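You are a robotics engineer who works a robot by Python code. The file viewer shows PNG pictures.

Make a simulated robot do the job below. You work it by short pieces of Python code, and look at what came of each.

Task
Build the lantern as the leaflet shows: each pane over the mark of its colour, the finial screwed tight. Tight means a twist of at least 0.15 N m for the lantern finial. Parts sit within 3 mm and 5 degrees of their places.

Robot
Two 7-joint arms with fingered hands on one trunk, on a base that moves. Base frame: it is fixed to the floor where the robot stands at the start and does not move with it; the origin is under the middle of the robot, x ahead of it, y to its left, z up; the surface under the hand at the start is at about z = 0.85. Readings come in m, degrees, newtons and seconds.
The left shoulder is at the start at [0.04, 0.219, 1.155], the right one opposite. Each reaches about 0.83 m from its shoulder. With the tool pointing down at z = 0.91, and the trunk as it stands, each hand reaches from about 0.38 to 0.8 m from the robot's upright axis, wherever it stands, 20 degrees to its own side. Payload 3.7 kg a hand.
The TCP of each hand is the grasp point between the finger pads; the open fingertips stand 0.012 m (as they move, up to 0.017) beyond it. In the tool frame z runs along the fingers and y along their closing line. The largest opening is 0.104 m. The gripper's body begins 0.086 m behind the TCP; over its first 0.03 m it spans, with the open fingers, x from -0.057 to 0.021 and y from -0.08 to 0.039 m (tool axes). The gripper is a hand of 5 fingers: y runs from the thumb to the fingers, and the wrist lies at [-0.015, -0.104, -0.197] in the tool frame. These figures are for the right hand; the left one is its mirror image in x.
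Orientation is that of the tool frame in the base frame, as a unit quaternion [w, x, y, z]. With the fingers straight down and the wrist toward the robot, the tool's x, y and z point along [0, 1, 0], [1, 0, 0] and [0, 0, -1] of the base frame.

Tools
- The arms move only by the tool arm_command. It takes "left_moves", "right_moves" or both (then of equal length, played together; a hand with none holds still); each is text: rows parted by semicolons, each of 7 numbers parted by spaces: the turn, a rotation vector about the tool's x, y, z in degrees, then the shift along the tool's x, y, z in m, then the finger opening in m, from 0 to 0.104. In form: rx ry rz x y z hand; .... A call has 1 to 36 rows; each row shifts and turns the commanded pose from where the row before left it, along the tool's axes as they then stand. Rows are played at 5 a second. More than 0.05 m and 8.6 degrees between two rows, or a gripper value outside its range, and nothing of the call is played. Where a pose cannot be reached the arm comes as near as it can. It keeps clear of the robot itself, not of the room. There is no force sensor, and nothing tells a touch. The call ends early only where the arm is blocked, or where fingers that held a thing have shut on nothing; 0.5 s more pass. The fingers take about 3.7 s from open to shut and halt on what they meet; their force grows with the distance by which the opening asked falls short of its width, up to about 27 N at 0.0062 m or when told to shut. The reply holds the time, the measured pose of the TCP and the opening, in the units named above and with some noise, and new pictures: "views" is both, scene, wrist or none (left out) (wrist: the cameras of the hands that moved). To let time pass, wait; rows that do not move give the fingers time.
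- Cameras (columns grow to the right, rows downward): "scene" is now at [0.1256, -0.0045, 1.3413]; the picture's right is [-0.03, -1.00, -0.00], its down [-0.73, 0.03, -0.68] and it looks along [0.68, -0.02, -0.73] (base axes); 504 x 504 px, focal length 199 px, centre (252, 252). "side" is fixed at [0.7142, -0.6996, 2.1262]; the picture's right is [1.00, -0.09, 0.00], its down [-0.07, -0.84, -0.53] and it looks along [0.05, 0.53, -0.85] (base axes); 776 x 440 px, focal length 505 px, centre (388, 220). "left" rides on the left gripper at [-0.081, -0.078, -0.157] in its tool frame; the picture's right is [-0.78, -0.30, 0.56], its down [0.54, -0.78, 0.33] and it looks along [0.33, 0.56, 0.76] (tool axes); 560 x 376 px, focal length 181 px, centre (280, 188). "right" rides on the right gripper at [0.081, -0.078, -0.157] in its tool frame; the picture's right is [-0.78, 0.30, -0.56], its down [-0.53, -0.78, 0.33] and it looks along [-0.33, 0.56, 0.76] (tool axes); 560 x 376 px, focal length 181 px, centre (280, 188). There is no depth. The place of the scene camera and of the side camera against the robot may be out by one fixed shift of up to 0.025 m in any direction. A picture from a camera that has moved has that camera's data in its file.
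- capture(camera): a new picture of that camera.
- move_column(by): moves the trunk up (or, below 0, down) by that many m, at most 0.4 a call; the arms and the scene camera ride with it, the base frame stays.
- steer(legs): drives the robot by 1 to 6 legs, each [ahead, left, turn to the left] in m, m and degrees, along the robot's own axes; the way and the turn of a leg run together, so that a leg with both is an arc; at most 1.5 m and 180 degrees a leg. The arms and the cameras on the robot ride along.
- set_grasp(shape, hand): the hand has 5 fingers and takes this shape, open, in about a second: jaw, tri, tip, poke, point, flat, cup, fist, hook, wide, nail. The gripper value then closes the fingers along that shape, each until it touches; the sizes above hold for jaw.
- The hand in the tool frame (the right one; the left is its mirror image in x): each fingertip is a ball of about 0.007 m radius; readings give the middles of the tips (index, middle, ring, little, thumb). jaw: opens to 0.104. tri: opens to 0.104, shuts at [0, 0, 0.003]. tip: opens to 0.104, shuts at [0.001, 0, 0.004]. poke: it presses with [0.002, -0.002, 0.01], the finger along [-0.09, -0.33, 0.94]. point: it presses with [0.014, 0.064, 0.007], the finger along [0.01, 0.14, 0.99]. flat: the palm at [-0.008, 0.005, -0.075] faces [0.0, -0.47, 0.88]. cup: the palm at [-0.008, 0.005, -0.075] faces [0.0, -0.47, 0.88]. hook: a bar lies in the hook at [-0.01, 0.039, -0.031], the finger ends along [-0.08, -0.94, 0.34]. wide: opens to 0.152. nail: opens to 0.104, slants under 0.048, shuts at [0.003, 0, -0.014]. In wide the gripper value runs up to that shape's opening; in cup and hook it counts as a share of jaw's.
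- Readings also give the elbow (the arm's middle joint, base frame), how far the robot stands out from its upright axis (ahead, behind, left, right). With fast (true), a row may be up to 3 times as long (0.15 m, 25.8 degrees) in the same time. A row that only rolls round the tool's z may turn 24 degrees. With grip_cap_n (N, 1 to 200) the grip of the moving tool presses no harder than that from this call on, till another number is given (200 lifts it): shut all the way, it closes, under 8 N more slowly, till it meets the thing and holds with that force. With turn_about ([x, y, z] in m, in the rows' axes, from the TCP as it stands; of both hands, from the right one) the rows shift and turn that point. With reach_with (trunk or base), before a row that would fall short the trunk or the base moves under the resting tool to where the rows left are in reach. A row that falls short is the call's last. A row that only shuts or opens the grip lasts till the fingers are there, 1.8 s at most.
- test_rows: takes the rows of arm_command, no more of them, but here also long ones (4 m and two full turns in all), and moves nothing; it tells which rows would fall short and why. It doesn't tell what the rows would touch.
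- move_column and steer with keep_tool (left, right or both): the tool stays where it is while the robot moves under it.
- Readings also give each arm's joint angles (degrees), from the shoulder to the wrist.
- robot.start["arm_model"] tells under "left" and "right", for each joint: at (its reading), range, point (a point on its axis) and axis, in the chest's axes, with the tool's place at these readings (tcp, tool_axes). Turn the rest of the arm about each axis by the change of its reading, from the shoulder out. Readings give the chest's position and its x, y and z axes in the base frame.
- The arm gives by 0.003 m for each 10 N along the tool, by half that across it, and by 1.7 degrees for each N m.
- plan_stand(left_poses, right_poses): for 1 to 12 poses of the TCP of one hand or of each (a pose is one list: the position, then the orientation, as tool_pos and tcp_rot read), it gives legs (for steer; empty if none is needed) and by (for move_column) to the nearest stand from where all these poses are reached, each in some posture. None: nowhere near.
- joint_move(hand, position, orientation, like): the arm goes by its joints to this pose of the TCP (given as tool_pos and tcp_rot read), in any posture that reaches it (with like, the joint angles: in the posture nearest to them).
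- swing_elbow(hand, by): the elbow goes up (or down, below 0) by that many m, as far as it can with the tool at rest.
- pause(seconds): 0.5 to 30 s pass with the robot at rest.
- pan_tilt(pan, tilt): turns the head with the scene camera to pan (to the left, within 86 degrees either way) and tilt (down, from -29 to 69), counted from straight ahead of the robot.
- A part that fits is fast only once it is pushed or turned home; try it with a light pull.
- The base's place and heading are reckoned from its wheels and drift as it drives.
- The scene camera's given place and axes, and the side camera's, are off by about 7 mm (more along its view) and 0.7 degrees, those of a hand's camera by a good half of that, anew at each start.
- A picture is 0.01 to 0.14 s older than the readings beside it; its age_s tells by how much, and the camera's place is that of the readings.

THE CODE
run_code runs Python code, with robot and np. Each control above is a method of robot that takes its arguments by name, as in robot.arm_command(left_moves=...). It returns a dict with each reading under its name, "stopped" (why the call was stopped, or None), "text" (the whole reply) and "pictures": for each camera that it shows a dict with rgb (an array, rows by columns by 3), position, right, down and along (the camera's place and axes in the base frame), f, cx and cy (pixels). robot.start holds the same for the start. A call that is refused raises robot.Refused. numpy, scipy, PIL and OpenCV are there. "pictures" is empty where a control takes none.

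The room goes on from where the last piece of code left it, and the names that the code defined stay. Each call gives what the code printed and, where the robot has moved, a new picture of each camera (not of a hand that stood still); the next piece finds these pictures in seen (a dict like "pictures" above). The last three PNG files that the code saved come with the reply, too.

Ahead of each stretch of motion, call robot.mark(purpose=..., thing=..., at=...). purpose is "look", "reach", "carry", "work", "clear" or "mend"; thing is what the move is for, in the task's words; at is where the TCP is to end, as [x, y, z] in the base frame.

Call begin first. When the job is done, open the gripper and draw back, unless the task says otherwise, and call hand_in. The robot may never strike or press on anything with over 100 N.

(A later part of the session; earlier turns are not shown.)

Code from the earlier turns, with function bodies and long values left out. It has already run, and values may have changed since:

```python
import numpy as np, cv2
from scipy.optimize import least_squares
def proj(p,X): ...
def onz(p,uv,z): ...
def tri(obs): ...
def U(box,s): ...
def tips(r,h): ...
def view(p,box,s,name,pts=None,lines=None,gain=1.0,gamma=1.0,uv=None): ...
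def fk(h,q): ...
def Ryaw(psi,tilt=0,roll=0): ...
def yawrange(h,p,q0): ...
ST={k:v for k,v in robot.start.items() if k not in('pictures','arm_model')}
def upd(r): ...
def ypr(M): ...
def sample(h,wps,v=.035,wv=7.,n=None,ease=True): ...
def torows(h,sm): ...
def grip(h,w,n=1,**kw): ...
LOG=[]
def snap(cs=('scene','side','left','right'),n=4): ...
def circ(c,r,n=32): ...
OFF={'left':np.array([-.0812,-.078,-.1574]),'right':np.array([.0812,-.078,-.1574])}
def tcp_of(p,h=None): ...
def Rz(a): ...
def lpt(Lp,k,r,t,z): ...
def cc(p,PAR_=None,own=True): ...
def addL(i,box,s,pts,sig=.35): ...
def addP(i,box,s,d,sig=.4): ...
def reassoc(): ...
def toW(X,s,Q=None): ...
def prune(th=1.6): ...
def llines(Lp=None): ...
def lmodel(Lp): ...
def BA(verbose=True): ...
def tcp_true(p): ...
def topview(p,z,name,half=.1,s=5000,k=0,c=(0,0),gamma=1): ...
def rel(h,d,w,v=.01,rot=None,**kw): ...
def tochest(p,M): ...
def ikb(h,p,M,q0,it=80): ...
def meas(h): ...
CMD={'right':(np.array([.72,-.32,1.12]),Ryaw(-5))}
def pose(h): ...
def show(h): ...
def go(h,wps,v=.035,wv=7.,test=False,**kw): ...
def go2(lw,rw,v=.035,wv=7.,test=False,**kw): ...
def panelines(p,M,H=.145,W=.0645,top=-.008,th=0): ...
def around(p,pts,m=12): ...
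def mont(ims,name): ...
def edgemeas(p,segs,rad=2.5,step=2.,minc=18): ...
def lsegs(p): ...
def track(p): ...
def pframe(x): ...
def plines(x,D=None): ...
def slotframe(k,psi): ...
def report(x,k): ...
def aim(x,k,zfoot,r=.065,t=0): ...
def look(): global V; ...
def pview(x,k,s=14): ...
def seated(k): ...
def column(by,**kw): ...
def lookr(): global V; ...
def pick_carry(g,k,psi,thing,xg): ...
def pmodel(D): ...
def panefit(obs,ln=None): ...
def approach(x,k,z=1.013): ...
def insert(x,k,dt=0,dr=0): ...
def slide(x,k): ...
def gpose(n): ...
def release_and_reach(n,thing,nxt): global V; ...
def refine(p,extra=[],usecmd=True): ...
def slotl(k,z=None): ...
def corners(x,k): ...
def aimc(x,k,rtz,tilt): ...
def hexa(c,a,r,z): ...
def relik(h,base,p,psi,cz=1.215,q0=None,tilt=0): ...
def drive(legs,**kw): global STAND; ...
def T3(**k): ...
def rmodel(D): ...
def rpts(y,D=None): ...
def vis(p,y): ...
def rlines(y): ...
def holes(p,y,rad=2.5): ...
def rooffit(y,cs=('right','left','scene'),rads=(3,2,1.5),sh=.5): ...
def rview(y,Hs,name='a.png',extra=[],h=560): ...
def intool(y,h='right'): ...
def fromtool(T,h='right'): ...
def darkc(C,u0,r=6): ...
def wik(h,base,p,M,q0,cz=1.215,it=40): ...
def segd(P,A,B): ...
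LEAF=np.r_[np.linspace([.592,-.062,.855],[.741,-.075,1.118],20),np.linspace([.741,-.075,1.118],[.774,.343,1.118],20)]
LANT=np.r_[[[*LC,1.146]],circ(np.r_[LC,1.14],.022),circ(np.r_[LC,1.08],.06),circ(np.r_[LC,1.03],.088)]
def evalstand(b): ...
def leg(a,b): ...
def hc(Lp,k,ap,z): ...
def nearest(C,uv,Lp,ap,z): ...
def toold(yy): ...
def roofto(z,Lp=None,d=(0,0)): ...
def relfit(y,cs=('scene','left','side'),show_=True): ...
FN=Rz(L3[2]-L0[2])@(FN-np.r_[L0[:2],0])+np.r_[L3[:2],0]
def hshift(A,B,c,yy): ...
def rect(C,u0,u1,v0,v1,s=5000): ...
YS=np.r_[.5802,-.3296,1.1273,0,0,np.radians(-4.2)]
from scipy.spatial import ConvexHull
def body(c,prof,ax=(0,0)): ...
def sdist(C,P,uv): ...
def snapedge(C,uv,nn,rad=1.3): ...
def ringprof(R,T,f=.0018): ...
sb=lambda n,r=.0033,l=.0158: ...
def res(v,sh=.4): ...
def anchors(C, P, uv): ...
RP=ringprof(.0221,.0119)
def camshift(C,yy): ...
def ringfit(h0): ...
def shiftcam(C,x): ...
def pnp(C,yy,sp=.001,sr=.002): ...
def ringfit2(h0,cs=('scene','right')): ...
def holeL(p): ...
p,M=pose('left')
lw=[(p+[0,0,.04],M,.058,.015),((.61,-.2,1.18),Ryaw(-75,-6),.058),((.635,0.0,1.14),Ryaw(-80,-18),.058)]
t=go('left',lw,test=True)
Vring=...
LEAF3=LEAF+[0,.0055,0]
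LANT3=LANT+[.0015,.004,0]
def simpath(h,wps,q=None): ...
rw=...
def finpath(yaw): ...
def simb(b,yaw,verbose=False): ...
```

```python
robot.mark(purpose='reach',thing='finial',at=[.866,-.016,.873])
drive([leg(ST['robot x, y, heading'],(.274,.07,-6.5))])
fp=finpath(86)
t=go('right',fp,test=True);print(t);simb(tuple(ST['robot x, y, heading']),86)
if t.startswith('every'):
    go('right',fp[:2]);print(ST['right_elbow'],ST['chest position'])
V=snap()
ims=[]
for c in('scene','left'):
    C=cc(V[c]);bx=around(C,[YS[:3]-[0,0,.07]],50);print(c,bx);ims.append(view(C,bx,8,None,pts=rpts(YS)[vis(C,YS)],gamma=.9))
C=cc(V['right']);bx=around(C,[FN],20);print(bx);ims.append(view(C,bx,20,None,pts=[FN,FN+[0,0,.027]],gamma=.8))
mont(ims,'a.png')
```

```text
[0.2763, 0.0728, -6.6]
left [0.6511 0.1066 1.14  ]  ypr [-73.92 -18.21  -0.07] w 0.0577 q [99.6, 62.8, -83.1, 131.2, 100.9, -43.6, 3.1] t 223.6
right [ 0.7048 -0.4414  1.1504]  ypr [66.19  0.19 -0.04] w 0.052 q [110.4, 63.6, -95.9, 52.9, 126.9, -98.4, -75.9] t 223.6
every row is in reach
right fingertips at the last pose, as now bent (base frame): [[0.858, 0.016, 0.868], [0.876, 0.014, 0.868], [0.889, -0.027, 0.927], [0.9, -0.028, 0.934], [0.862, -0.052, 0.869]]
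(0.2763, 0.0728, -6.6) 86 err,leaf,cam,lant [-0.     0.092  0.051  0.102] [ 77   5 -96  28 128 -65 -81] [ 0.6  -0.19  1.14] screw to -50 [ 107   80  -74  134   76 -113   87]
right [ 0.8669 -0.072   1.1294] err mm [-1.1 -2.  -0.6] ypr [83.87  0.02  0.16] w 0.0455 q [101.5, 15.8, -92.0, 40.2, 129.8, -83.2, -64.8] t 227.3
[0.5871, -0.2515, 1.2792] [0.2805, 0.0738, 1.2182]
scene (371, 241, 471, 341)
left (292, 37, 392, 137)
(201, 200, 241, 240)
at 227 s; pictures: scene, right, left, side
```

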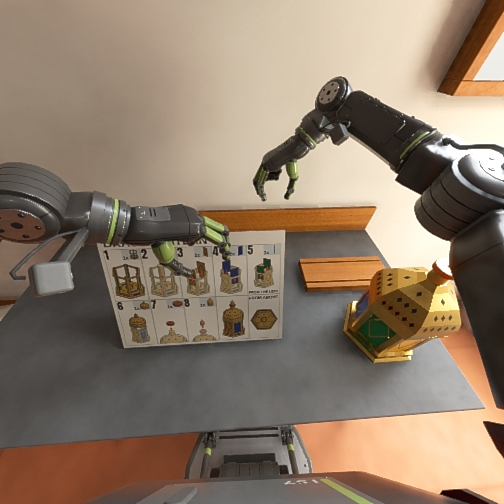

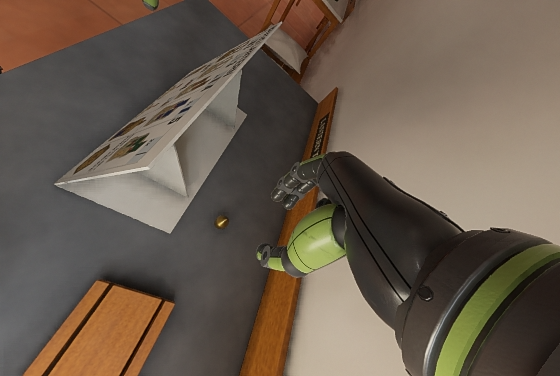

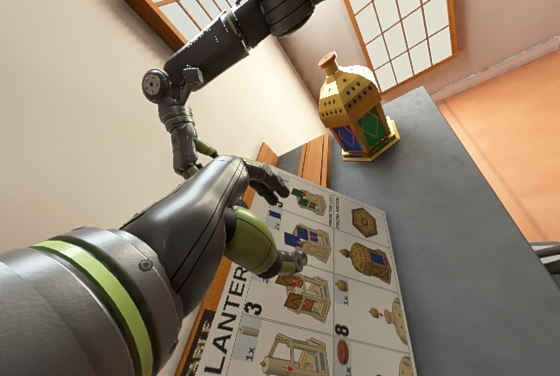

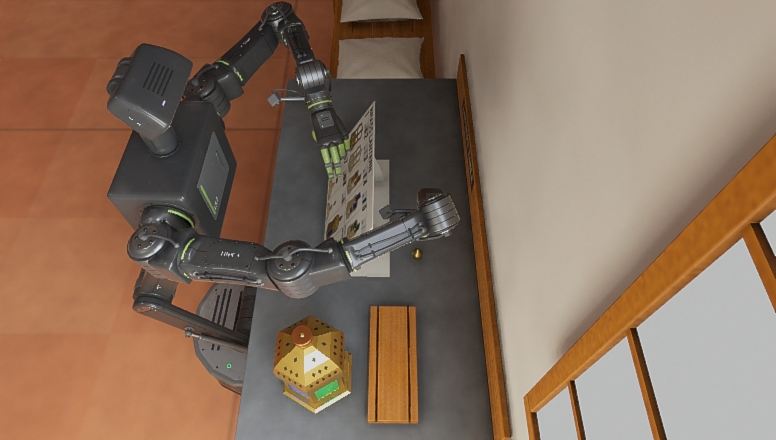

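```python
C=cc(V['right']);Cf1=C
print('leaflet corner',tri([(C,(148,168)),(cc(V['scene']),(286,230))]))
y=YS.copy();y,Hs=rooffit(y,('scene','left'))
print(onz(C,(222,222),.872))
mont(ims,'b.png')
simpath('right',fp[2:])
```

```text
leaflet corner (array([ 0.7433, -0.0709,  1.1174]), [array([-0.9,  0.4]), array([-0.3, -0.1])])
roof [ 0.5819 -0.3298  1.1272] ypr [-4.0876  0.1682  0.4511] {'scene': 29, 'left': 20} mad 0.07797101800350836 shifts [ 0.0374  0.4964 -0.5947  0.4171]
[ 0.8684 -0.0166  0.872 ]
[ 0.869 -0.065  1.118] 0.0 [100  14 -92  37 130 -83 -67] [ 0.59 -0.24  1.27] leaf 0.222 cam 0.175 lant 0.150
[ 0.871 -0.042  1.066] 0.0 [ 95  12 -93  39 129 -78 -68] [ 0.6  -0.23  1.25] leaf 0.179 cam 0.122 lant 0.133
[ 0.871 -0.033  1.004] 0.0 [ 89  11 -94  39 128 -73 -71] [ 0.6  -0.23  1.21] leaf 0.138 cam 0.071 lant 0.112
[ 0.869 -0.026  0.941] 0.0 [ 83   9 -95  37 127 -68 -75] [ 0.6  -0.22  1.18] leaf 0.105 cam 0.054 lant 0.102
[ 0.866 -0.016  0.886] 0.0 [ 78   6 -95  31 126 -66 -79] [ 0.6  -0.2   1.15] leaf 0.085 cam 0.073 lant 0.104
[ 0.866 -0.016  0.873] 0.0 [ 76   4 -95  28 127 -66 -82] [ 0.6  -0.19  1.14] leaf 0.083 cam 0.080 lant 0.105
at 227 s; pictures: none, as the robot has not moved
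```

```python
go('right',[((.876,-.038,1.05),Ryaw(86),.046),((.875,-.034,.96),Ryaw(86),.046),((.8687,-.016,.918),Ryaw(86),.046,.014)],v=.022)
print(ST['right_elbow'],ST['chest position'])
V=snap();C=cc(V['right']);Cf2=C
FN=np.array([.868,-.0168,.872])
bx=around(C,[FN],32);print(bx)
a=view(C,bx,14,None,gamma=.7);b1=around(Cf1,[FN],16);print(b1);b=view(Cf1,b1,28,None,gamma=.7)
mont([a,b],'c.png')
```

```text
right [ 0.8685 -0.0177  0.9174] err mm [-0.2 -1.7 -0.6] ypr [86.01 -0.17  0.09] w 0.0455 q [81.6, 9.6, -95.3, 38.4, 126.4, -65.4, -74.7] t 230.4
[0.5995, -0.2192, 1.1708] [0.2805, 0.0741, 1.2179]
(225, 196, 289, 260)
(205, 206, 237, 238)
at 230 s; pictures: scene, right, side, c.png
```

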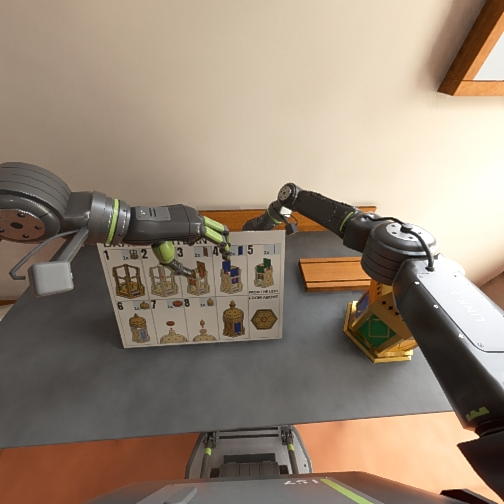

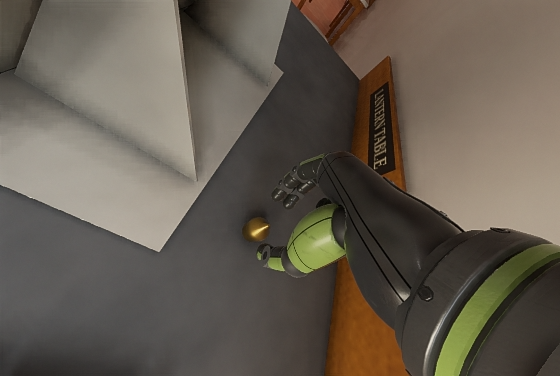

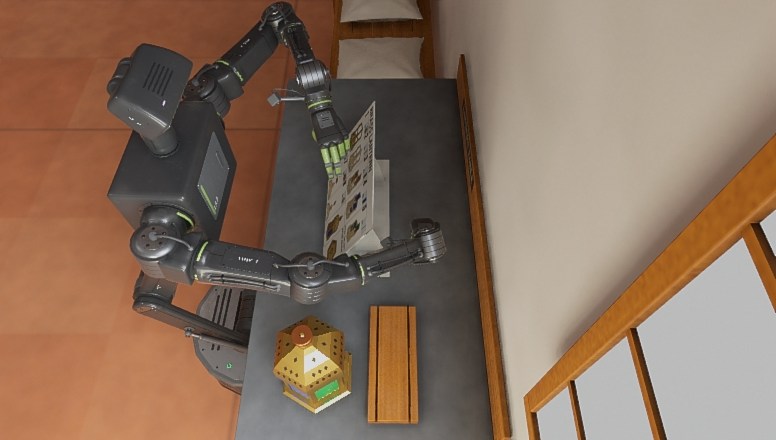

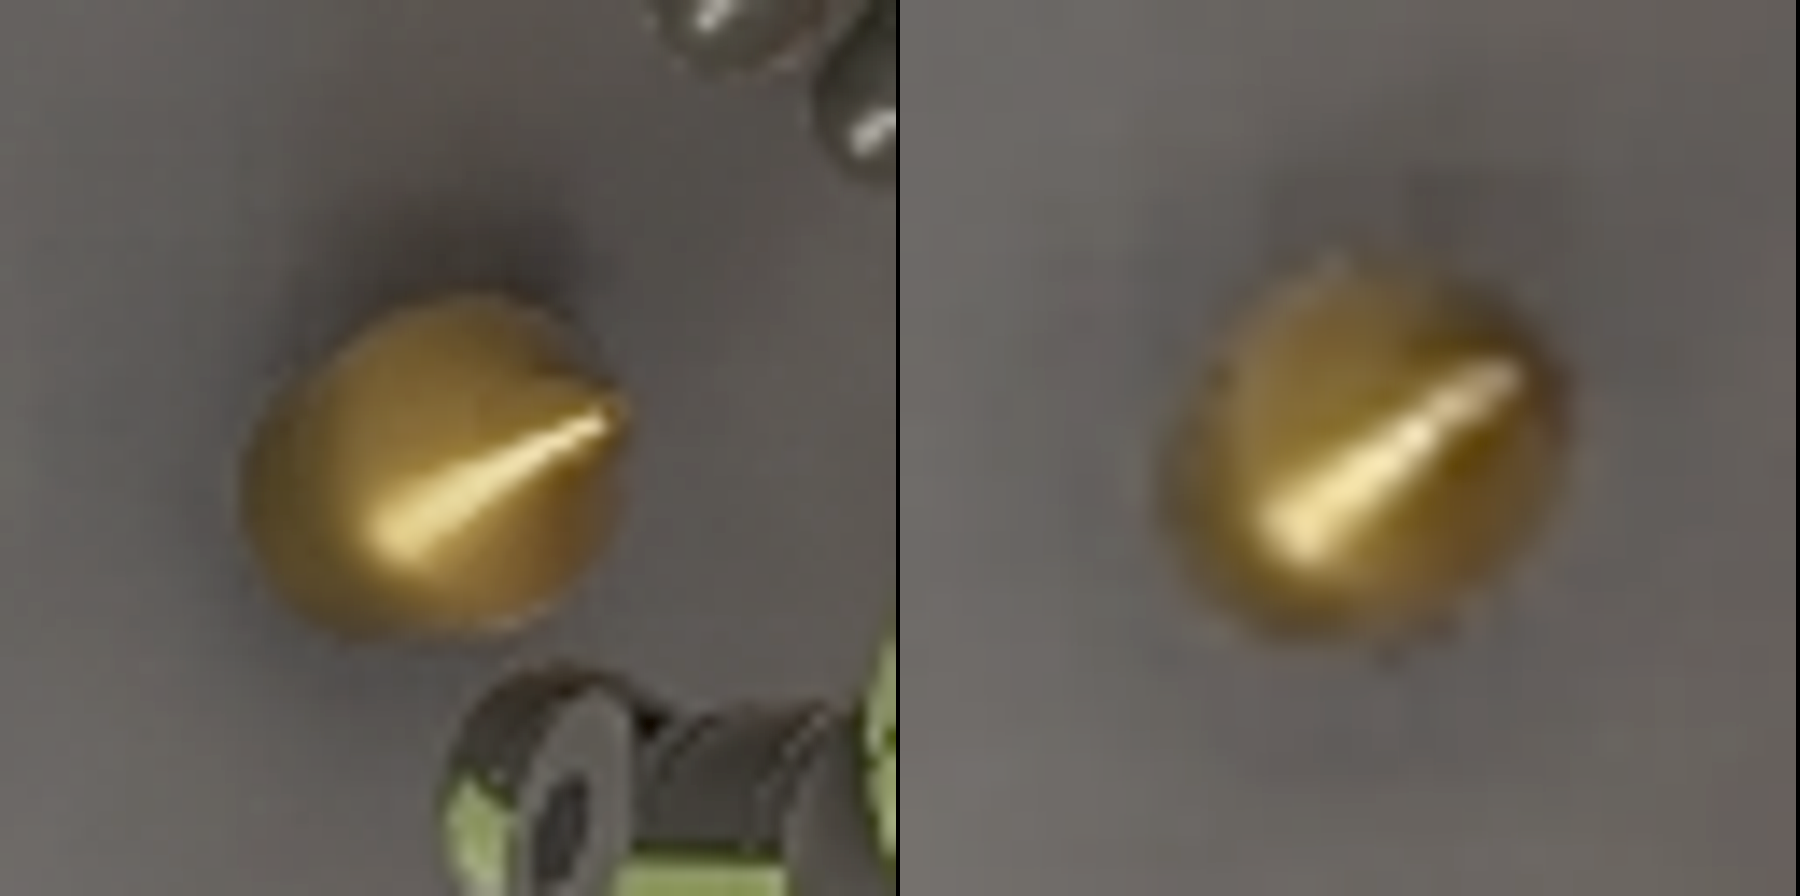

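```python
U2=U((225,196),14);U1=U((205,206),28)
B2=[U2(*a) for a in[(262,410),(243,470),(243,530),(265,590),(310,630),(355,643)]]
G2=[U2(*a) for a in[(375,315),(420,296),(470,290),(520,300),(565,330),(628,500),(600,565),(560,605),(510,632),(450,640)]]
B1=[U1(a-900,b) for a,b in[(1160,440),(1153,510),(1180,585),(1240,630)]]
G1=[U1(a-900,b) for a,b in[(1280,275),(1360,252),(1450,270),(1570,460),(1530,555),(1450,610)]]
T2=U2(622,408)
x0=np.array([.868,-.017,.013,.015,.872,.898])
def parts(v): return body([v[0],v[1],.851],[(v[2],0),(v[2],.003)]),body([v[0],v[1],v[4]],[(v[3]-.012*(1-np.cos(a)),.012*np.sin(a)) for a in np.linspace(-.8,.8,7)])
Pb,Pg=parts(x0)
D=[(C_,i,snapedge(C_,u,sdist(C_,parts(x0)[i],u)[1],.6)) for C_,i,u in((Cf2,0,B2),(Cf2,1,G2),(Cf1,0,B1),(Cf1,1,G1))]
def res(v):
    P=parts(v);return np.concatenate([sdist(C_,P[i],u+(v[6:8] if C_ is Cf1 else 0))[0] for C_,i,u in D]+[proj(Cf2,[v[0],v[1],v[5]])[0]-T2,v[6:]*.3])
s=least_squares(res,np.r_[x0,0,0],x_scale=[.001]*6+[.5]*2);FV=s.x;print(FV,np.abs(s.fun).max(),tcp_of(V['right'])[0],CMD['right'][0])
Lv=V['left'];a=view(Lv,(300,290,365,330),14,None)
old=[q for q in LOG if q['cam']=='right' and q['stand']==3][-1];Co=cc(old);X=np.array([.8656,-.015,.872]);b=view(Co,around(Co,[X],12),23.3,None,gamma=.7)
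mont([a,b],'a.png')
```

```text
[ 0.8699 -0.0164  0.0134  0.0147  0.8705  0.8974  0.0216  0.5401] 0.2554377909511203 [ 0.8675 -0.0179  0.9176] [ 0.8687 -0.016   0.918 ]
at 230 s; pictures: a.png
```

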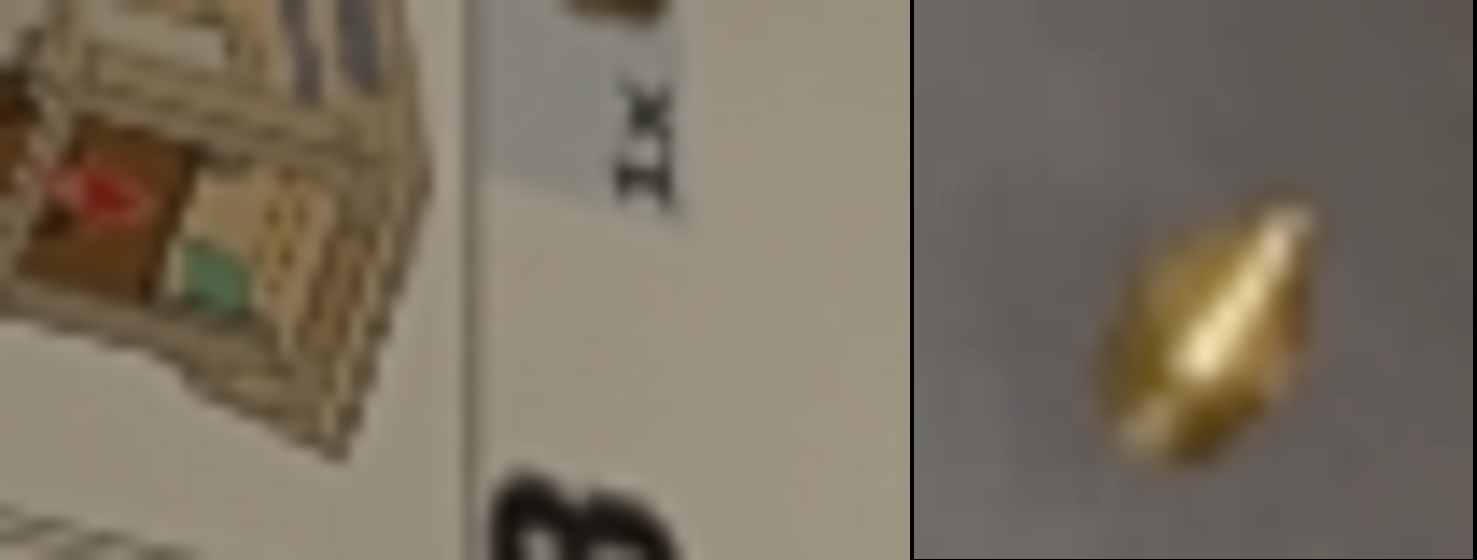

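```python
Lp_=Vring['left']
a=np.rot90(view(Lv,(325,262,425,352),9,None,gamma=.8),-1);b=np.rot90(view(Lp_,(330,285,420,375),10,None,gamma=.8),-1)
mont([np.ascontiguousarray(a),np.ascontiguousarray(b)],'b.png')
```

```text
at 230 s; pictures: b.png
```

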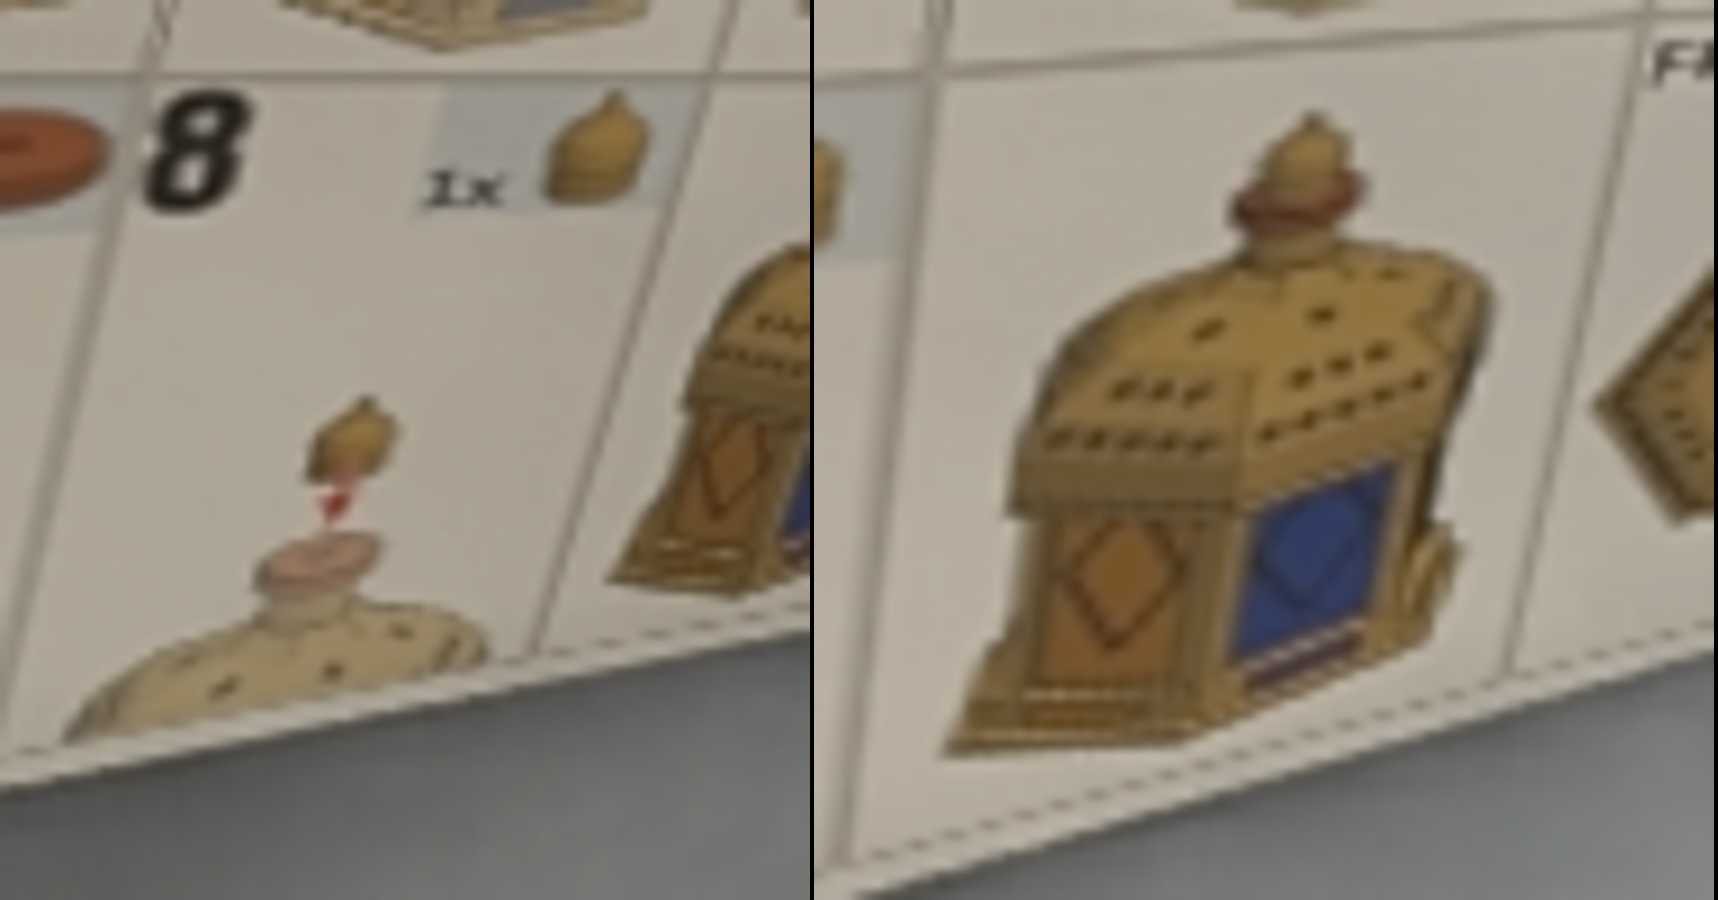

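```python
p,M=pose('right');tg=np.r_[p[:2]+[.0022,.0023],.8675]
go('right',[(np.r_[tg[:2],.90],M,.0455),(tg,M,.040)],v=.012)
V=snap(('right','side'));C=cc(V['right']);Cf3=C;print(ST['right_elbow'])
FP=[(.0134,0),(.0134,.003),(.0147,.0195),(.0135,.025),(.001,.0464)]
def sil(C,c,prof,ax=(0,0)):
    P=body(c,prof,ax);H=ConvexHull(proj(C,P));return P[np.r_[H.vertices,H.vertices[:1]]]
f0=np.array([FV[0],FV[1],.851]);pt,Mt=tcp_of(V['right']);print('finial in tool',Mt.T@(f0-pt))
bxf=(225,180,315,270)
view(C,bxf,10,'a.png',lines=[sil(C,f0,FP)],pts=tips(ST,'right')[[0,1,4]],gamma=.7);0
```

```text
right [ 0.8707 -0.0157  0.8674] err mm [-0.2 -2.  -0.1] ypr [85.95 -0.22 -0.03] w 0.0389 q [75.8, 3.8, -93.0, 26.2, 125.5, -66.0, -82.3] t 231.8
[0.6013, -0.1838, 1.1392]
finial in tool [ 0.0008 -0.0017  0.0161]
at 232 s; pictures: scene, right, side, a.png
```

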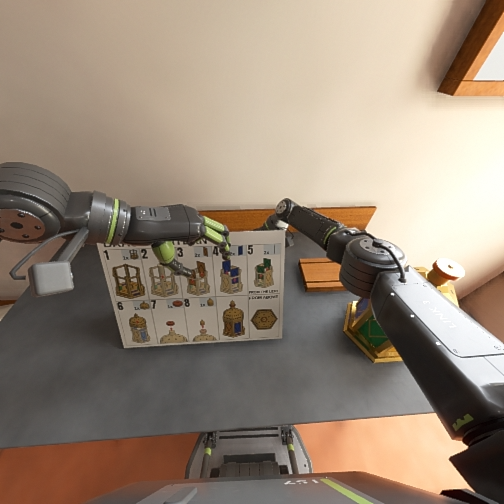

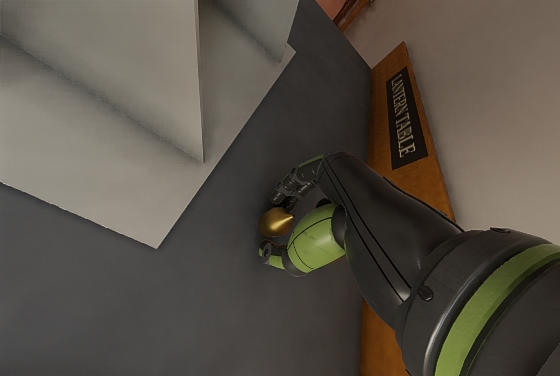

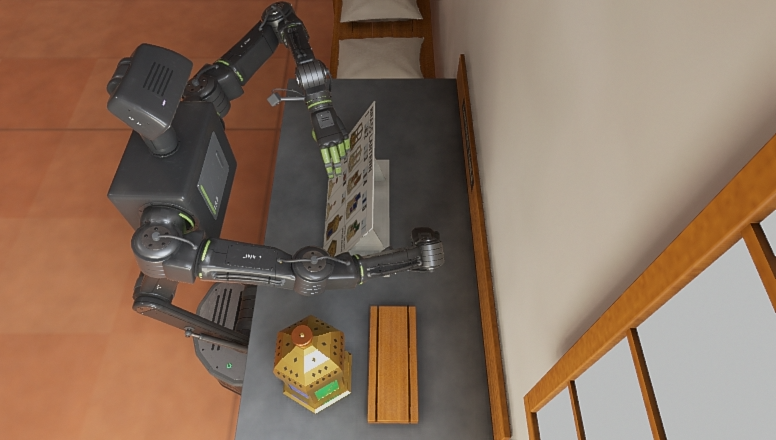

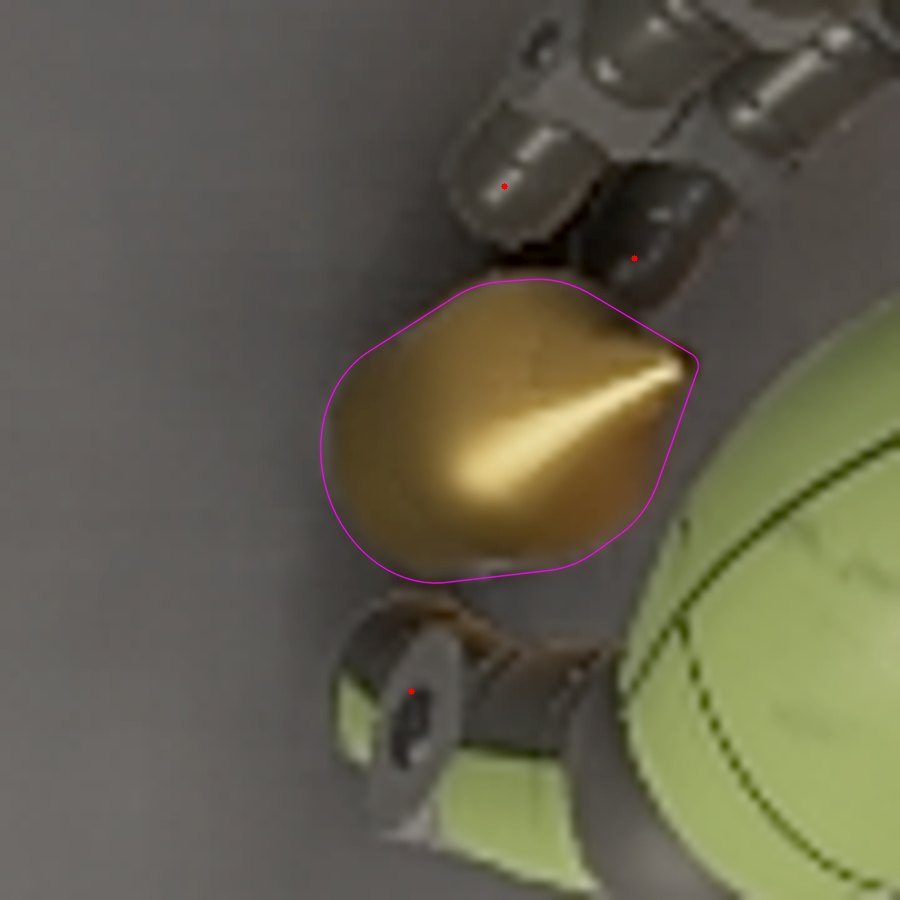

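```python
grip('right',.015,2,grip_cap_n=12)
V=snap(('right',));Ca=cc(V['right'])
robot.mark(purpose='carry',thing='finial',at=[.582,-.330,1.158])
rel('right',[.002,-.004,.035],.015,v=.008);print(ST['right_fingertips'])
V=snap(('right',));Cb=cc(V['right'])
mont([view(C_,bxf,7,None,gamma=.7) for C_ in(Cf3,Ca,Cb)],'b.png')
```

```text
right [ 0.8708 -0.0159  0.8673] err mm [-0.1 -2.2 -0.2] ypr [85.95 -0.18 -0.06] w 0.0254 q [75.8, 3.9, -93.0, 26.3, 125.4, -65.9, -82.3] t 233.1
[[0.0093, 0.0176, 0.0035], [-0.009, 0.0187, 0.003], [-0.0241, -0.0067, -0.0624], [-0.0359, -0.0071, -0.0681], [0.0003, -0.0181, 0.0022]]
right [ 0.8724 -0.0192  0.9028] err mm [-0.5 -1.5  0.3] ypr [85.95 -0.28 -0.08] w 0.0254 q [80.1, 7.0, -95.9, 32.5, 128.0, -66.0, -78.3] t 234.9
[[0.0093, 0.0176, 0.0035], [-0.009, 0.0187, 0.003], [-0.026, -0.0054, -0.0648], [-0.0371, -0.0057, -0.0697], [0.0003, -0.0181, 0.0022]]
at 235 s; pictures: scene, right, side, b.png
```

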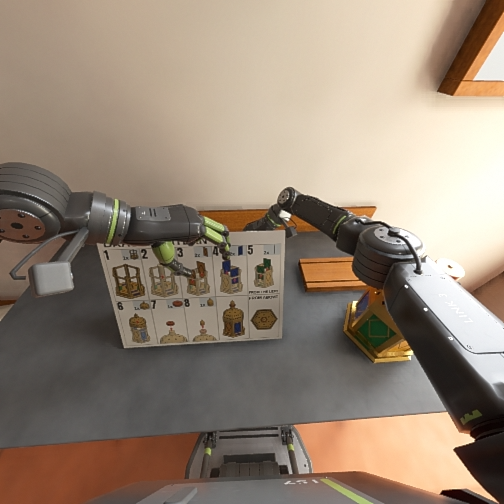

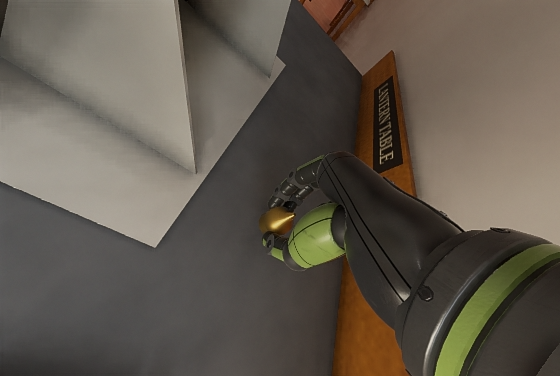

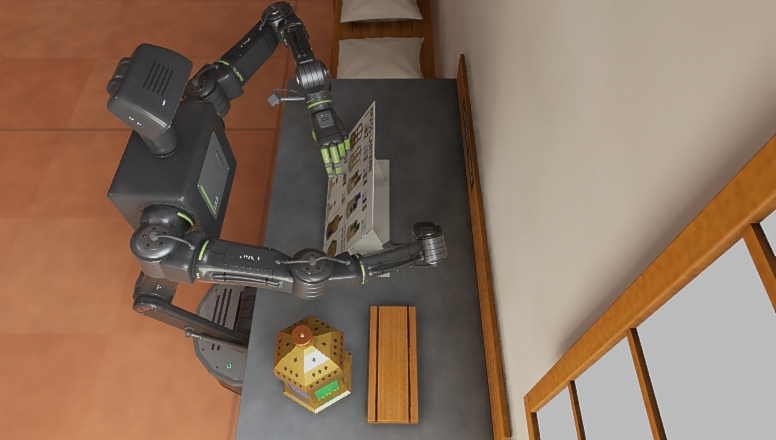

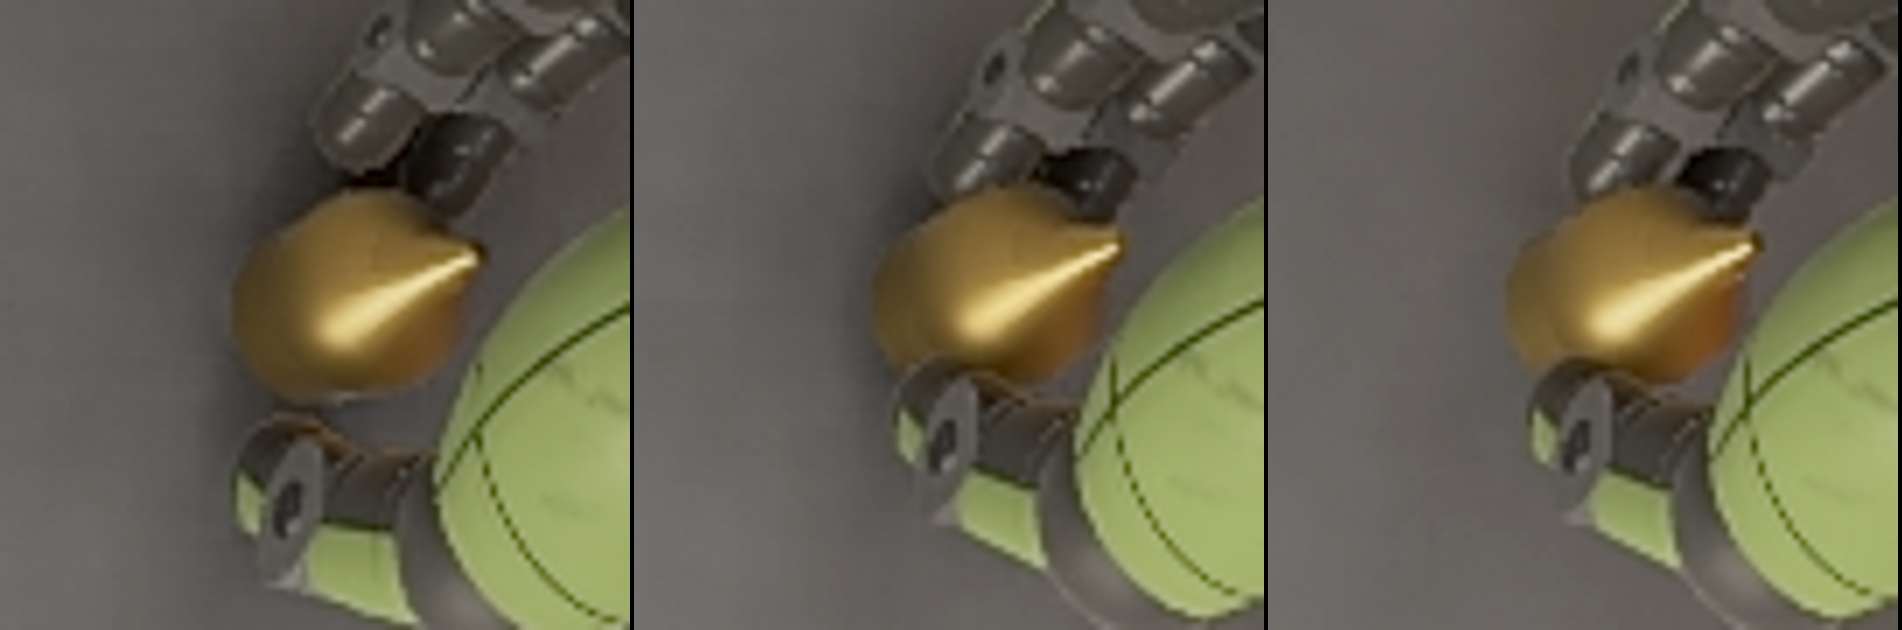

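```python
p,M=pose('right');CMD['right']=(p+[-.0004,-.0018,0],M)
rw=[((.875,-.035,.96),Ryaw(86),.015),((.876,-.040,1.05),Ryaw(86),.015),((.862,-.07,1.15),Ryaw(86),.015),((.72,-.21,1.20),Ryaw(92),.015),((.60,-.315,1.195),Ryaw(99),.015),((.582,-.330,1.184),Ryaw(100),.015,.012)]
t=go('right',rw,v=.028,test=True);print(t)
if t.startswith('every'):
    go('right',rw,v=.028);print(ST['right_elbow'],ST['chest position'],ST['right_fingertips'])
    V=snap();y=YS.copy();y[:2]=[.582,-.33];y,Hs=rooffit(y,('right','scene','left'))
    ims=[]
    for c,m in(('scene',40),('right',40),('left',32),('side',32)):
        C=cc(V[c]);yy=toold(YS) if c=='side' else y;bx=around(C,[yy[:3]+[0,0,.035]],m);print(c,bx)
        ims.append(view(C,bx,440/m,None,gamma=.8))
    mont(ims[:2],'a.png');mont(ims[2:],'c.png')
```

```text
every row is in reach
right fingertips at the last pose, as now bent (base frame): [[0.569, -0.315, 1.179], [0.587, -0.311, 1.18], [0.607, -0.332, 1.248], [0.619, -0.331, 1.253], [0.585, -0.349, 1.181]]
right [ 0.5811 -0.3305  1.1836] err mm [-0.9 -0.5 -0.4] ypr [99.92 -0.01 -0.07] w 0.0249 q [112.1, 75.5, -86.2, 91.2, 135.9, -109.1, -73.5] t 241.3
[0.3499, -0.4619, 1.2562] [0.2782, 0.0707, 1.2159] [[0.0093, 0.0176, 0.0035], [-0.009, 0.0187, 0.003], [-0.0256, -0.0038, -0.065], [-0.0371, -0.0057, -0.0697], [0.0003, -0.0181, 0.0022]]
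roof [ 0.5818 -0.3303  1.1284] ypr [-3.8884 -0.3011  0.2487] {'right': 33, 'scene': 29, 'left': 18} mad 0.07969791011326029 shifts [-0.3306 -0.2553 -0.5161  0.9445 -0.9266  0.2308]
scene (419, 216, 499, 296)
right (227, 186, 307, 266)
left (290, 16, 354, 80)
side (268, 299, 332, 363)
at 241 s; pictures: scene, right, side, a.png, c.png
```

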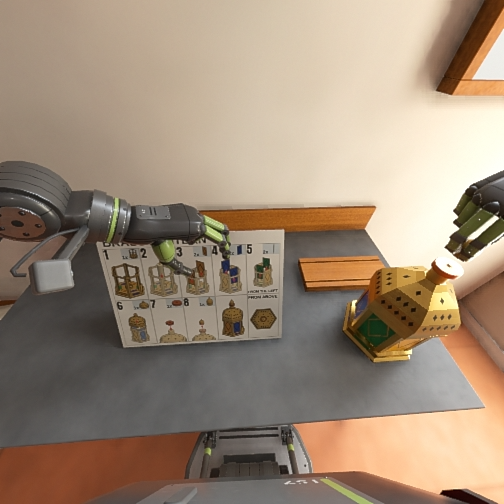

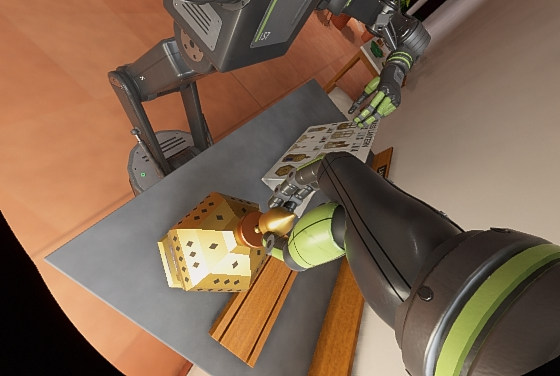

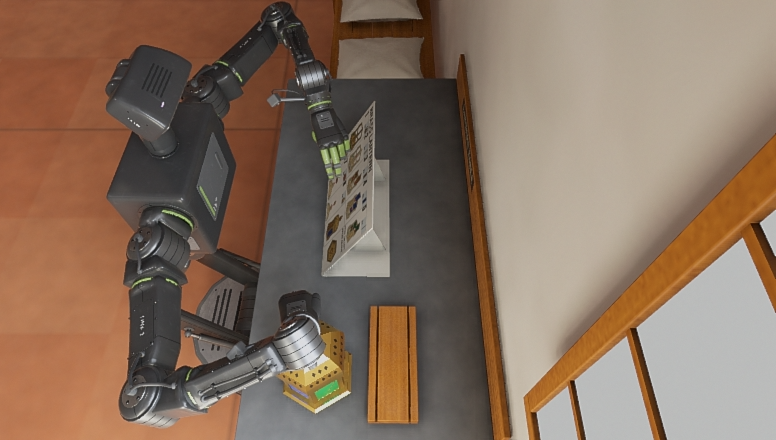

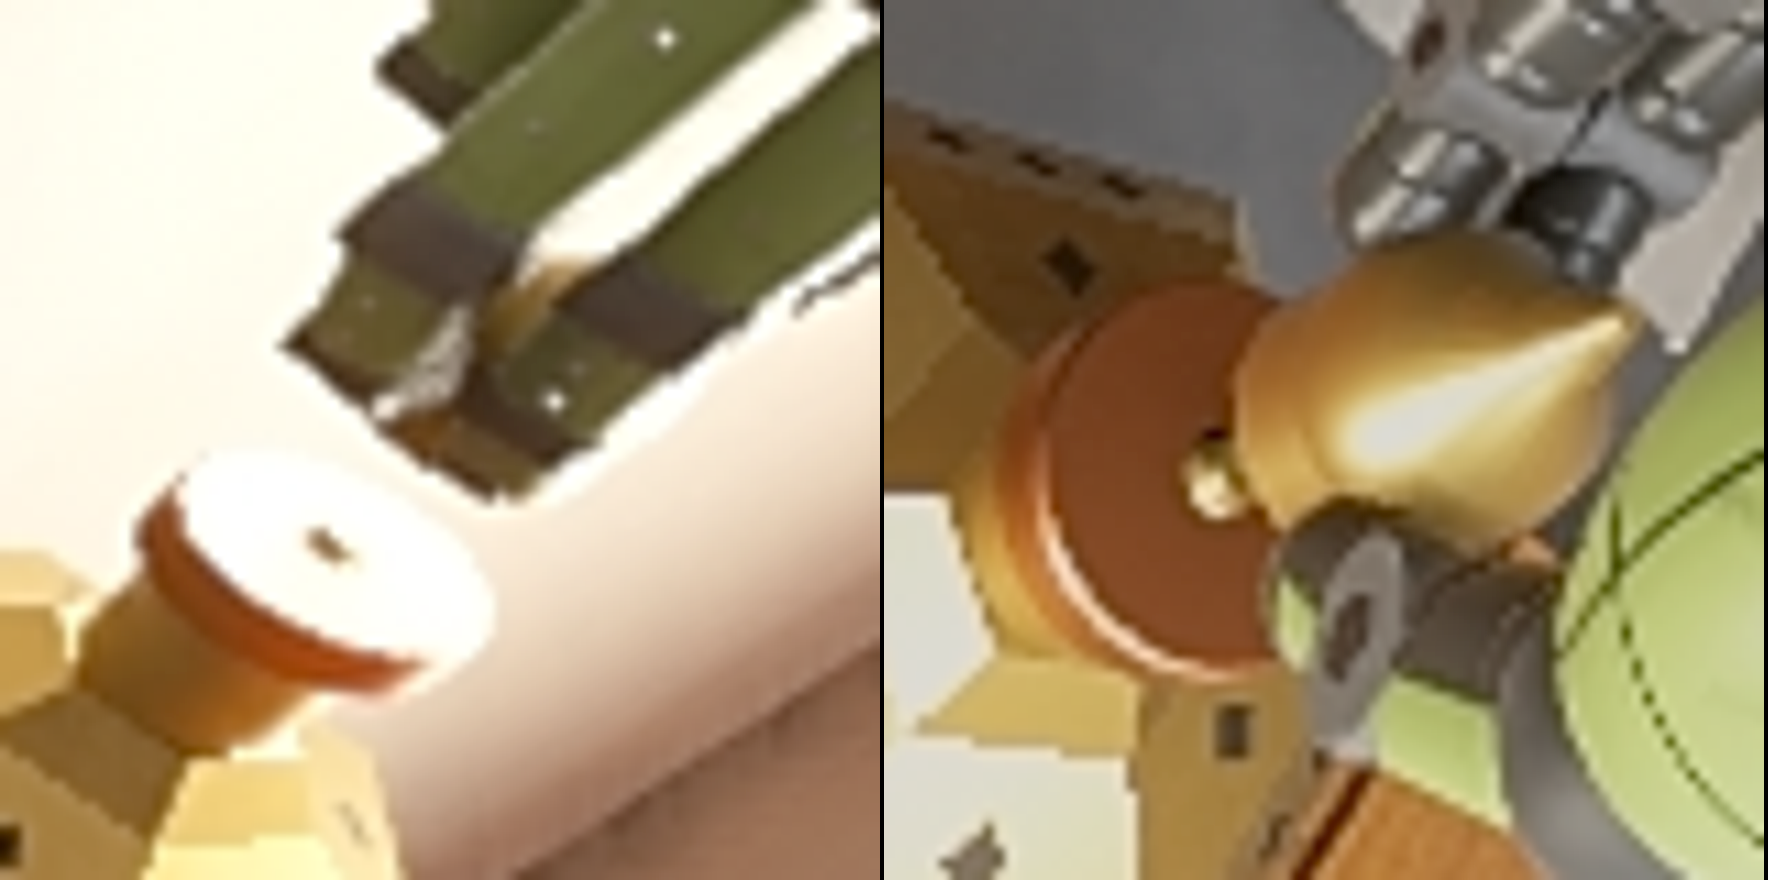

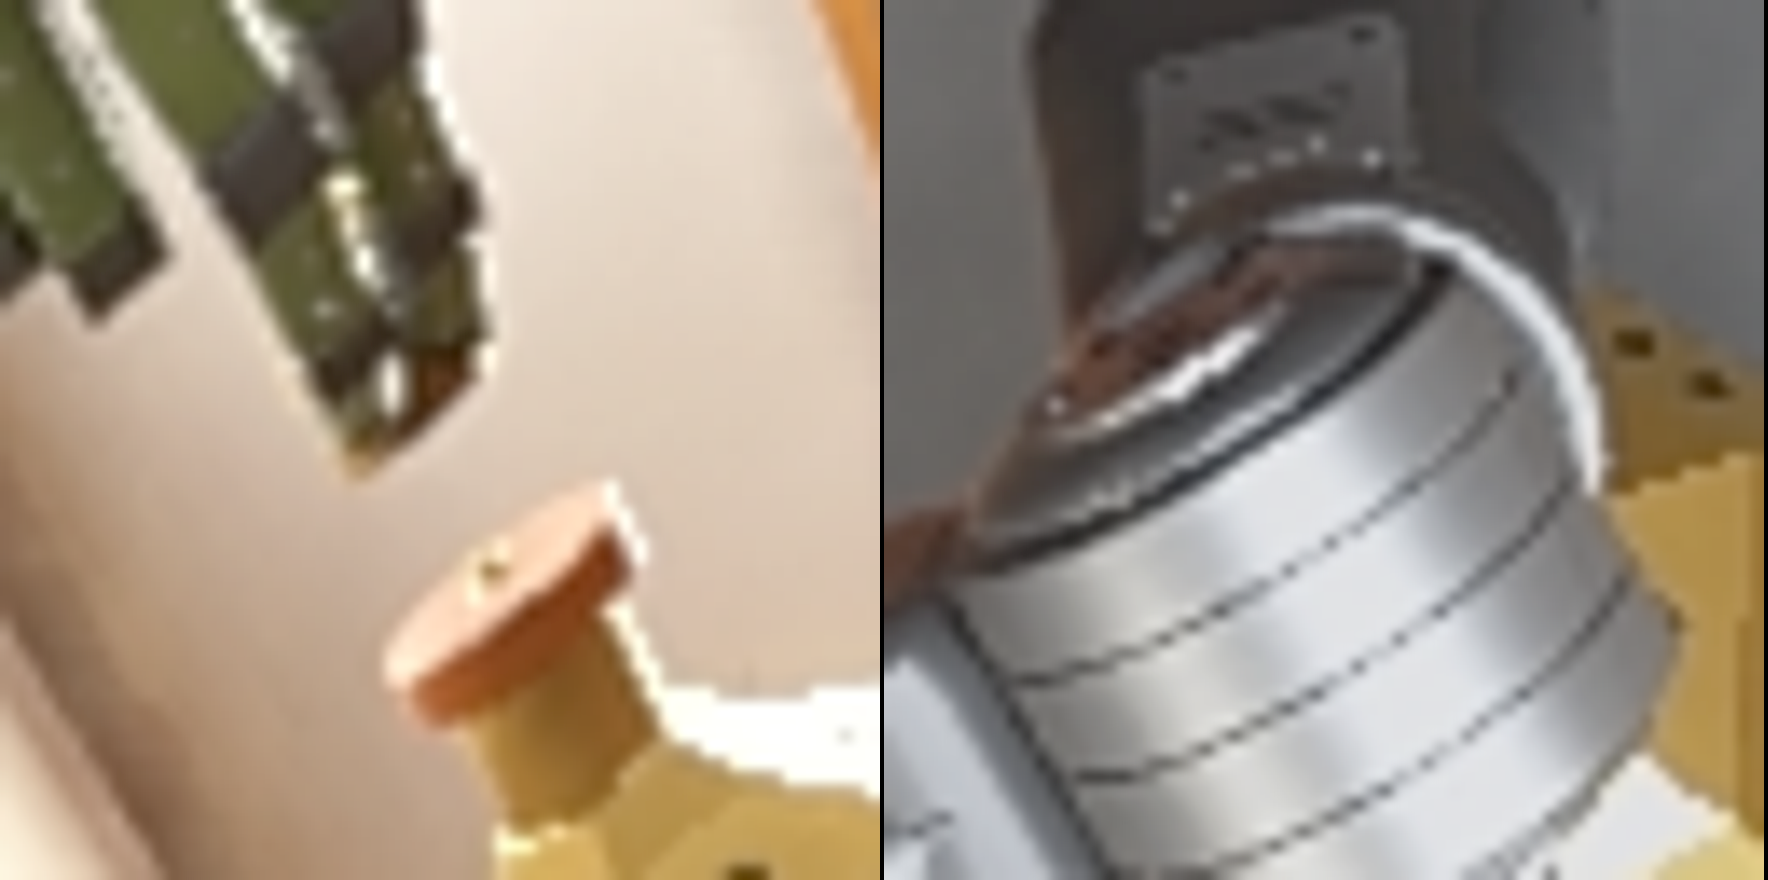

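```python
Y4=np.r_[y[:2],1.1275,0,0,np.radians(-3.9)]
Us=U((419,216),11);Ur=U((227,186),11);Ul=U((290,16),13.75);Cs={c:cc(V[c]) for c in('scene','right','left')}
R_=lambda l:[Ur(a-884,b) for a,b in l]
FB={'right':R_([(1275,335),(1245,370),(1233,420),(1243,470),(1265,508)]),'left':[Ul(*a) for a in[(342,468),(365,482),(420,447),(470,395),(481,370)]],'scene':[Us(*a) for a in[(395,440),(440,475),(490,498),(520,492)]]}
FG={'right':R_([(1380,248),(1430,230),(1480,230),(1610,400),(1595,460),(1555,510),(1525,532)])}
RS2={'right':R_([(1000,470),(1012,420),(1045,360),(1100,305),(1180,278),(1240,282),(1200,686),(1250,682)]),'left':[Ul(*a) for a in[(387,660),(420,610),(530,518),(580,488),(402,703),(425,724),(630,580)]],'scene':[Us(*a) for a in[(135,530),(155,495),(380,692),(405,678),(492,600),(240,452),(350,694)]]}
TP=Ur(1628-884,312);SP=Ur(1222-884,470)
PB=[(.0131,0),(.0131,.006)];PG=[(.0147-.012*(1-np.cos(a)),.0195+.012*np.sin(a)) for a in np.linspace(-.8,.8,7)]
pt,Mt=tcp_of(V['right']);f0=pt+Mt@[0,0,.016];r0=y[:3]+[0,0,.0119]
for D,P in((FB,body(f0,PB)),(FG,body(f0,PG)),(RS2,body(r0,RP))):
    for c in D:D[c]=snapedge(Cs[c],D[c],sdist(Cs[c],P,D[c])[1],.5)
def res(v):
    f,r,ax=v[:3],v[3:6],v[6:8];S={c:v[8+2*i:10+2*i] for i,c in enumerate(Cs)};o=[]
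    for D,P in((FB,body(f,[(v[14],0),(v[14],.006)],ax)),(FG,body(f,PG,ax)),(RS2,body(r,RP))):
        for c in D:o+=list(sdist(Cs[c],P,D[c]+S[c])[0]/.25)
    o+=list((proj(Cs['right'],body(f,[(0,.0464)],ax)[0])[0]-TP-S['right'])/.4)
    return np.r_[o,v[8:14]/.8,(r[2]-1.1395)/.001,ax/.03,(v[14]-.0132)/.0005]
s=least_squares(res,np.r_[f0,r0,0,0,np.zeros(6),.013],x_scale=np.r_[[.001]*6,.02,.02,[.3]*6,.001],loss='soft_l1');v2=s.x
print('finial',v2[:3],'ring',v2[3:6],'diff',(v2[:3]-v2[3:6])*1e3,'tilt',np.degrees(v2[6:8]),v2[8:],np.median(np.abs(s.fun))*.25)
print('stud - ring',(onz(Cs['right'],SP+v2[10:12],v2[5]+.0035)-v2[3:6])*1e3,'in tool',Mt.T@(v2[:3]-pt),'cmd',CMD['right'][0])
p,M=pose('right')
for ya in(-20,-35,-50,-60,-80):print(ya,go('right',[(p-[0,0,.028],M,.015),(p-[0,0,.028],Ryaw(20),.015),(p-[0,0,.028],Ryaw(ya),.015)],wv=8,test=True).split('\nright fing')[0])
```

```text
finial [ 0.5818 -0.3302  1.168 ] ring [ 0.5815 -0.3306  1.1402] diff [ 0.3486  0.422  27.7725] tilt [-0.6274 -1.366 ] [ 0.307  -0.5093 -0.0335  0.913   1.0843  0.7169  0.0132] 0.20448185418912346
stud - ring [-1.0657 -1.3474  3.5   ] in tool [-0.0009 -0.0005  0.0164] cmd [ 0.582 -0.33   1.184]
-20 every row is in reach
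-35 every row is in reach
-50 every row is in reach
-60 every row is in reach
-80 every row is in reach
at 241 s; pictures: scene, side
```

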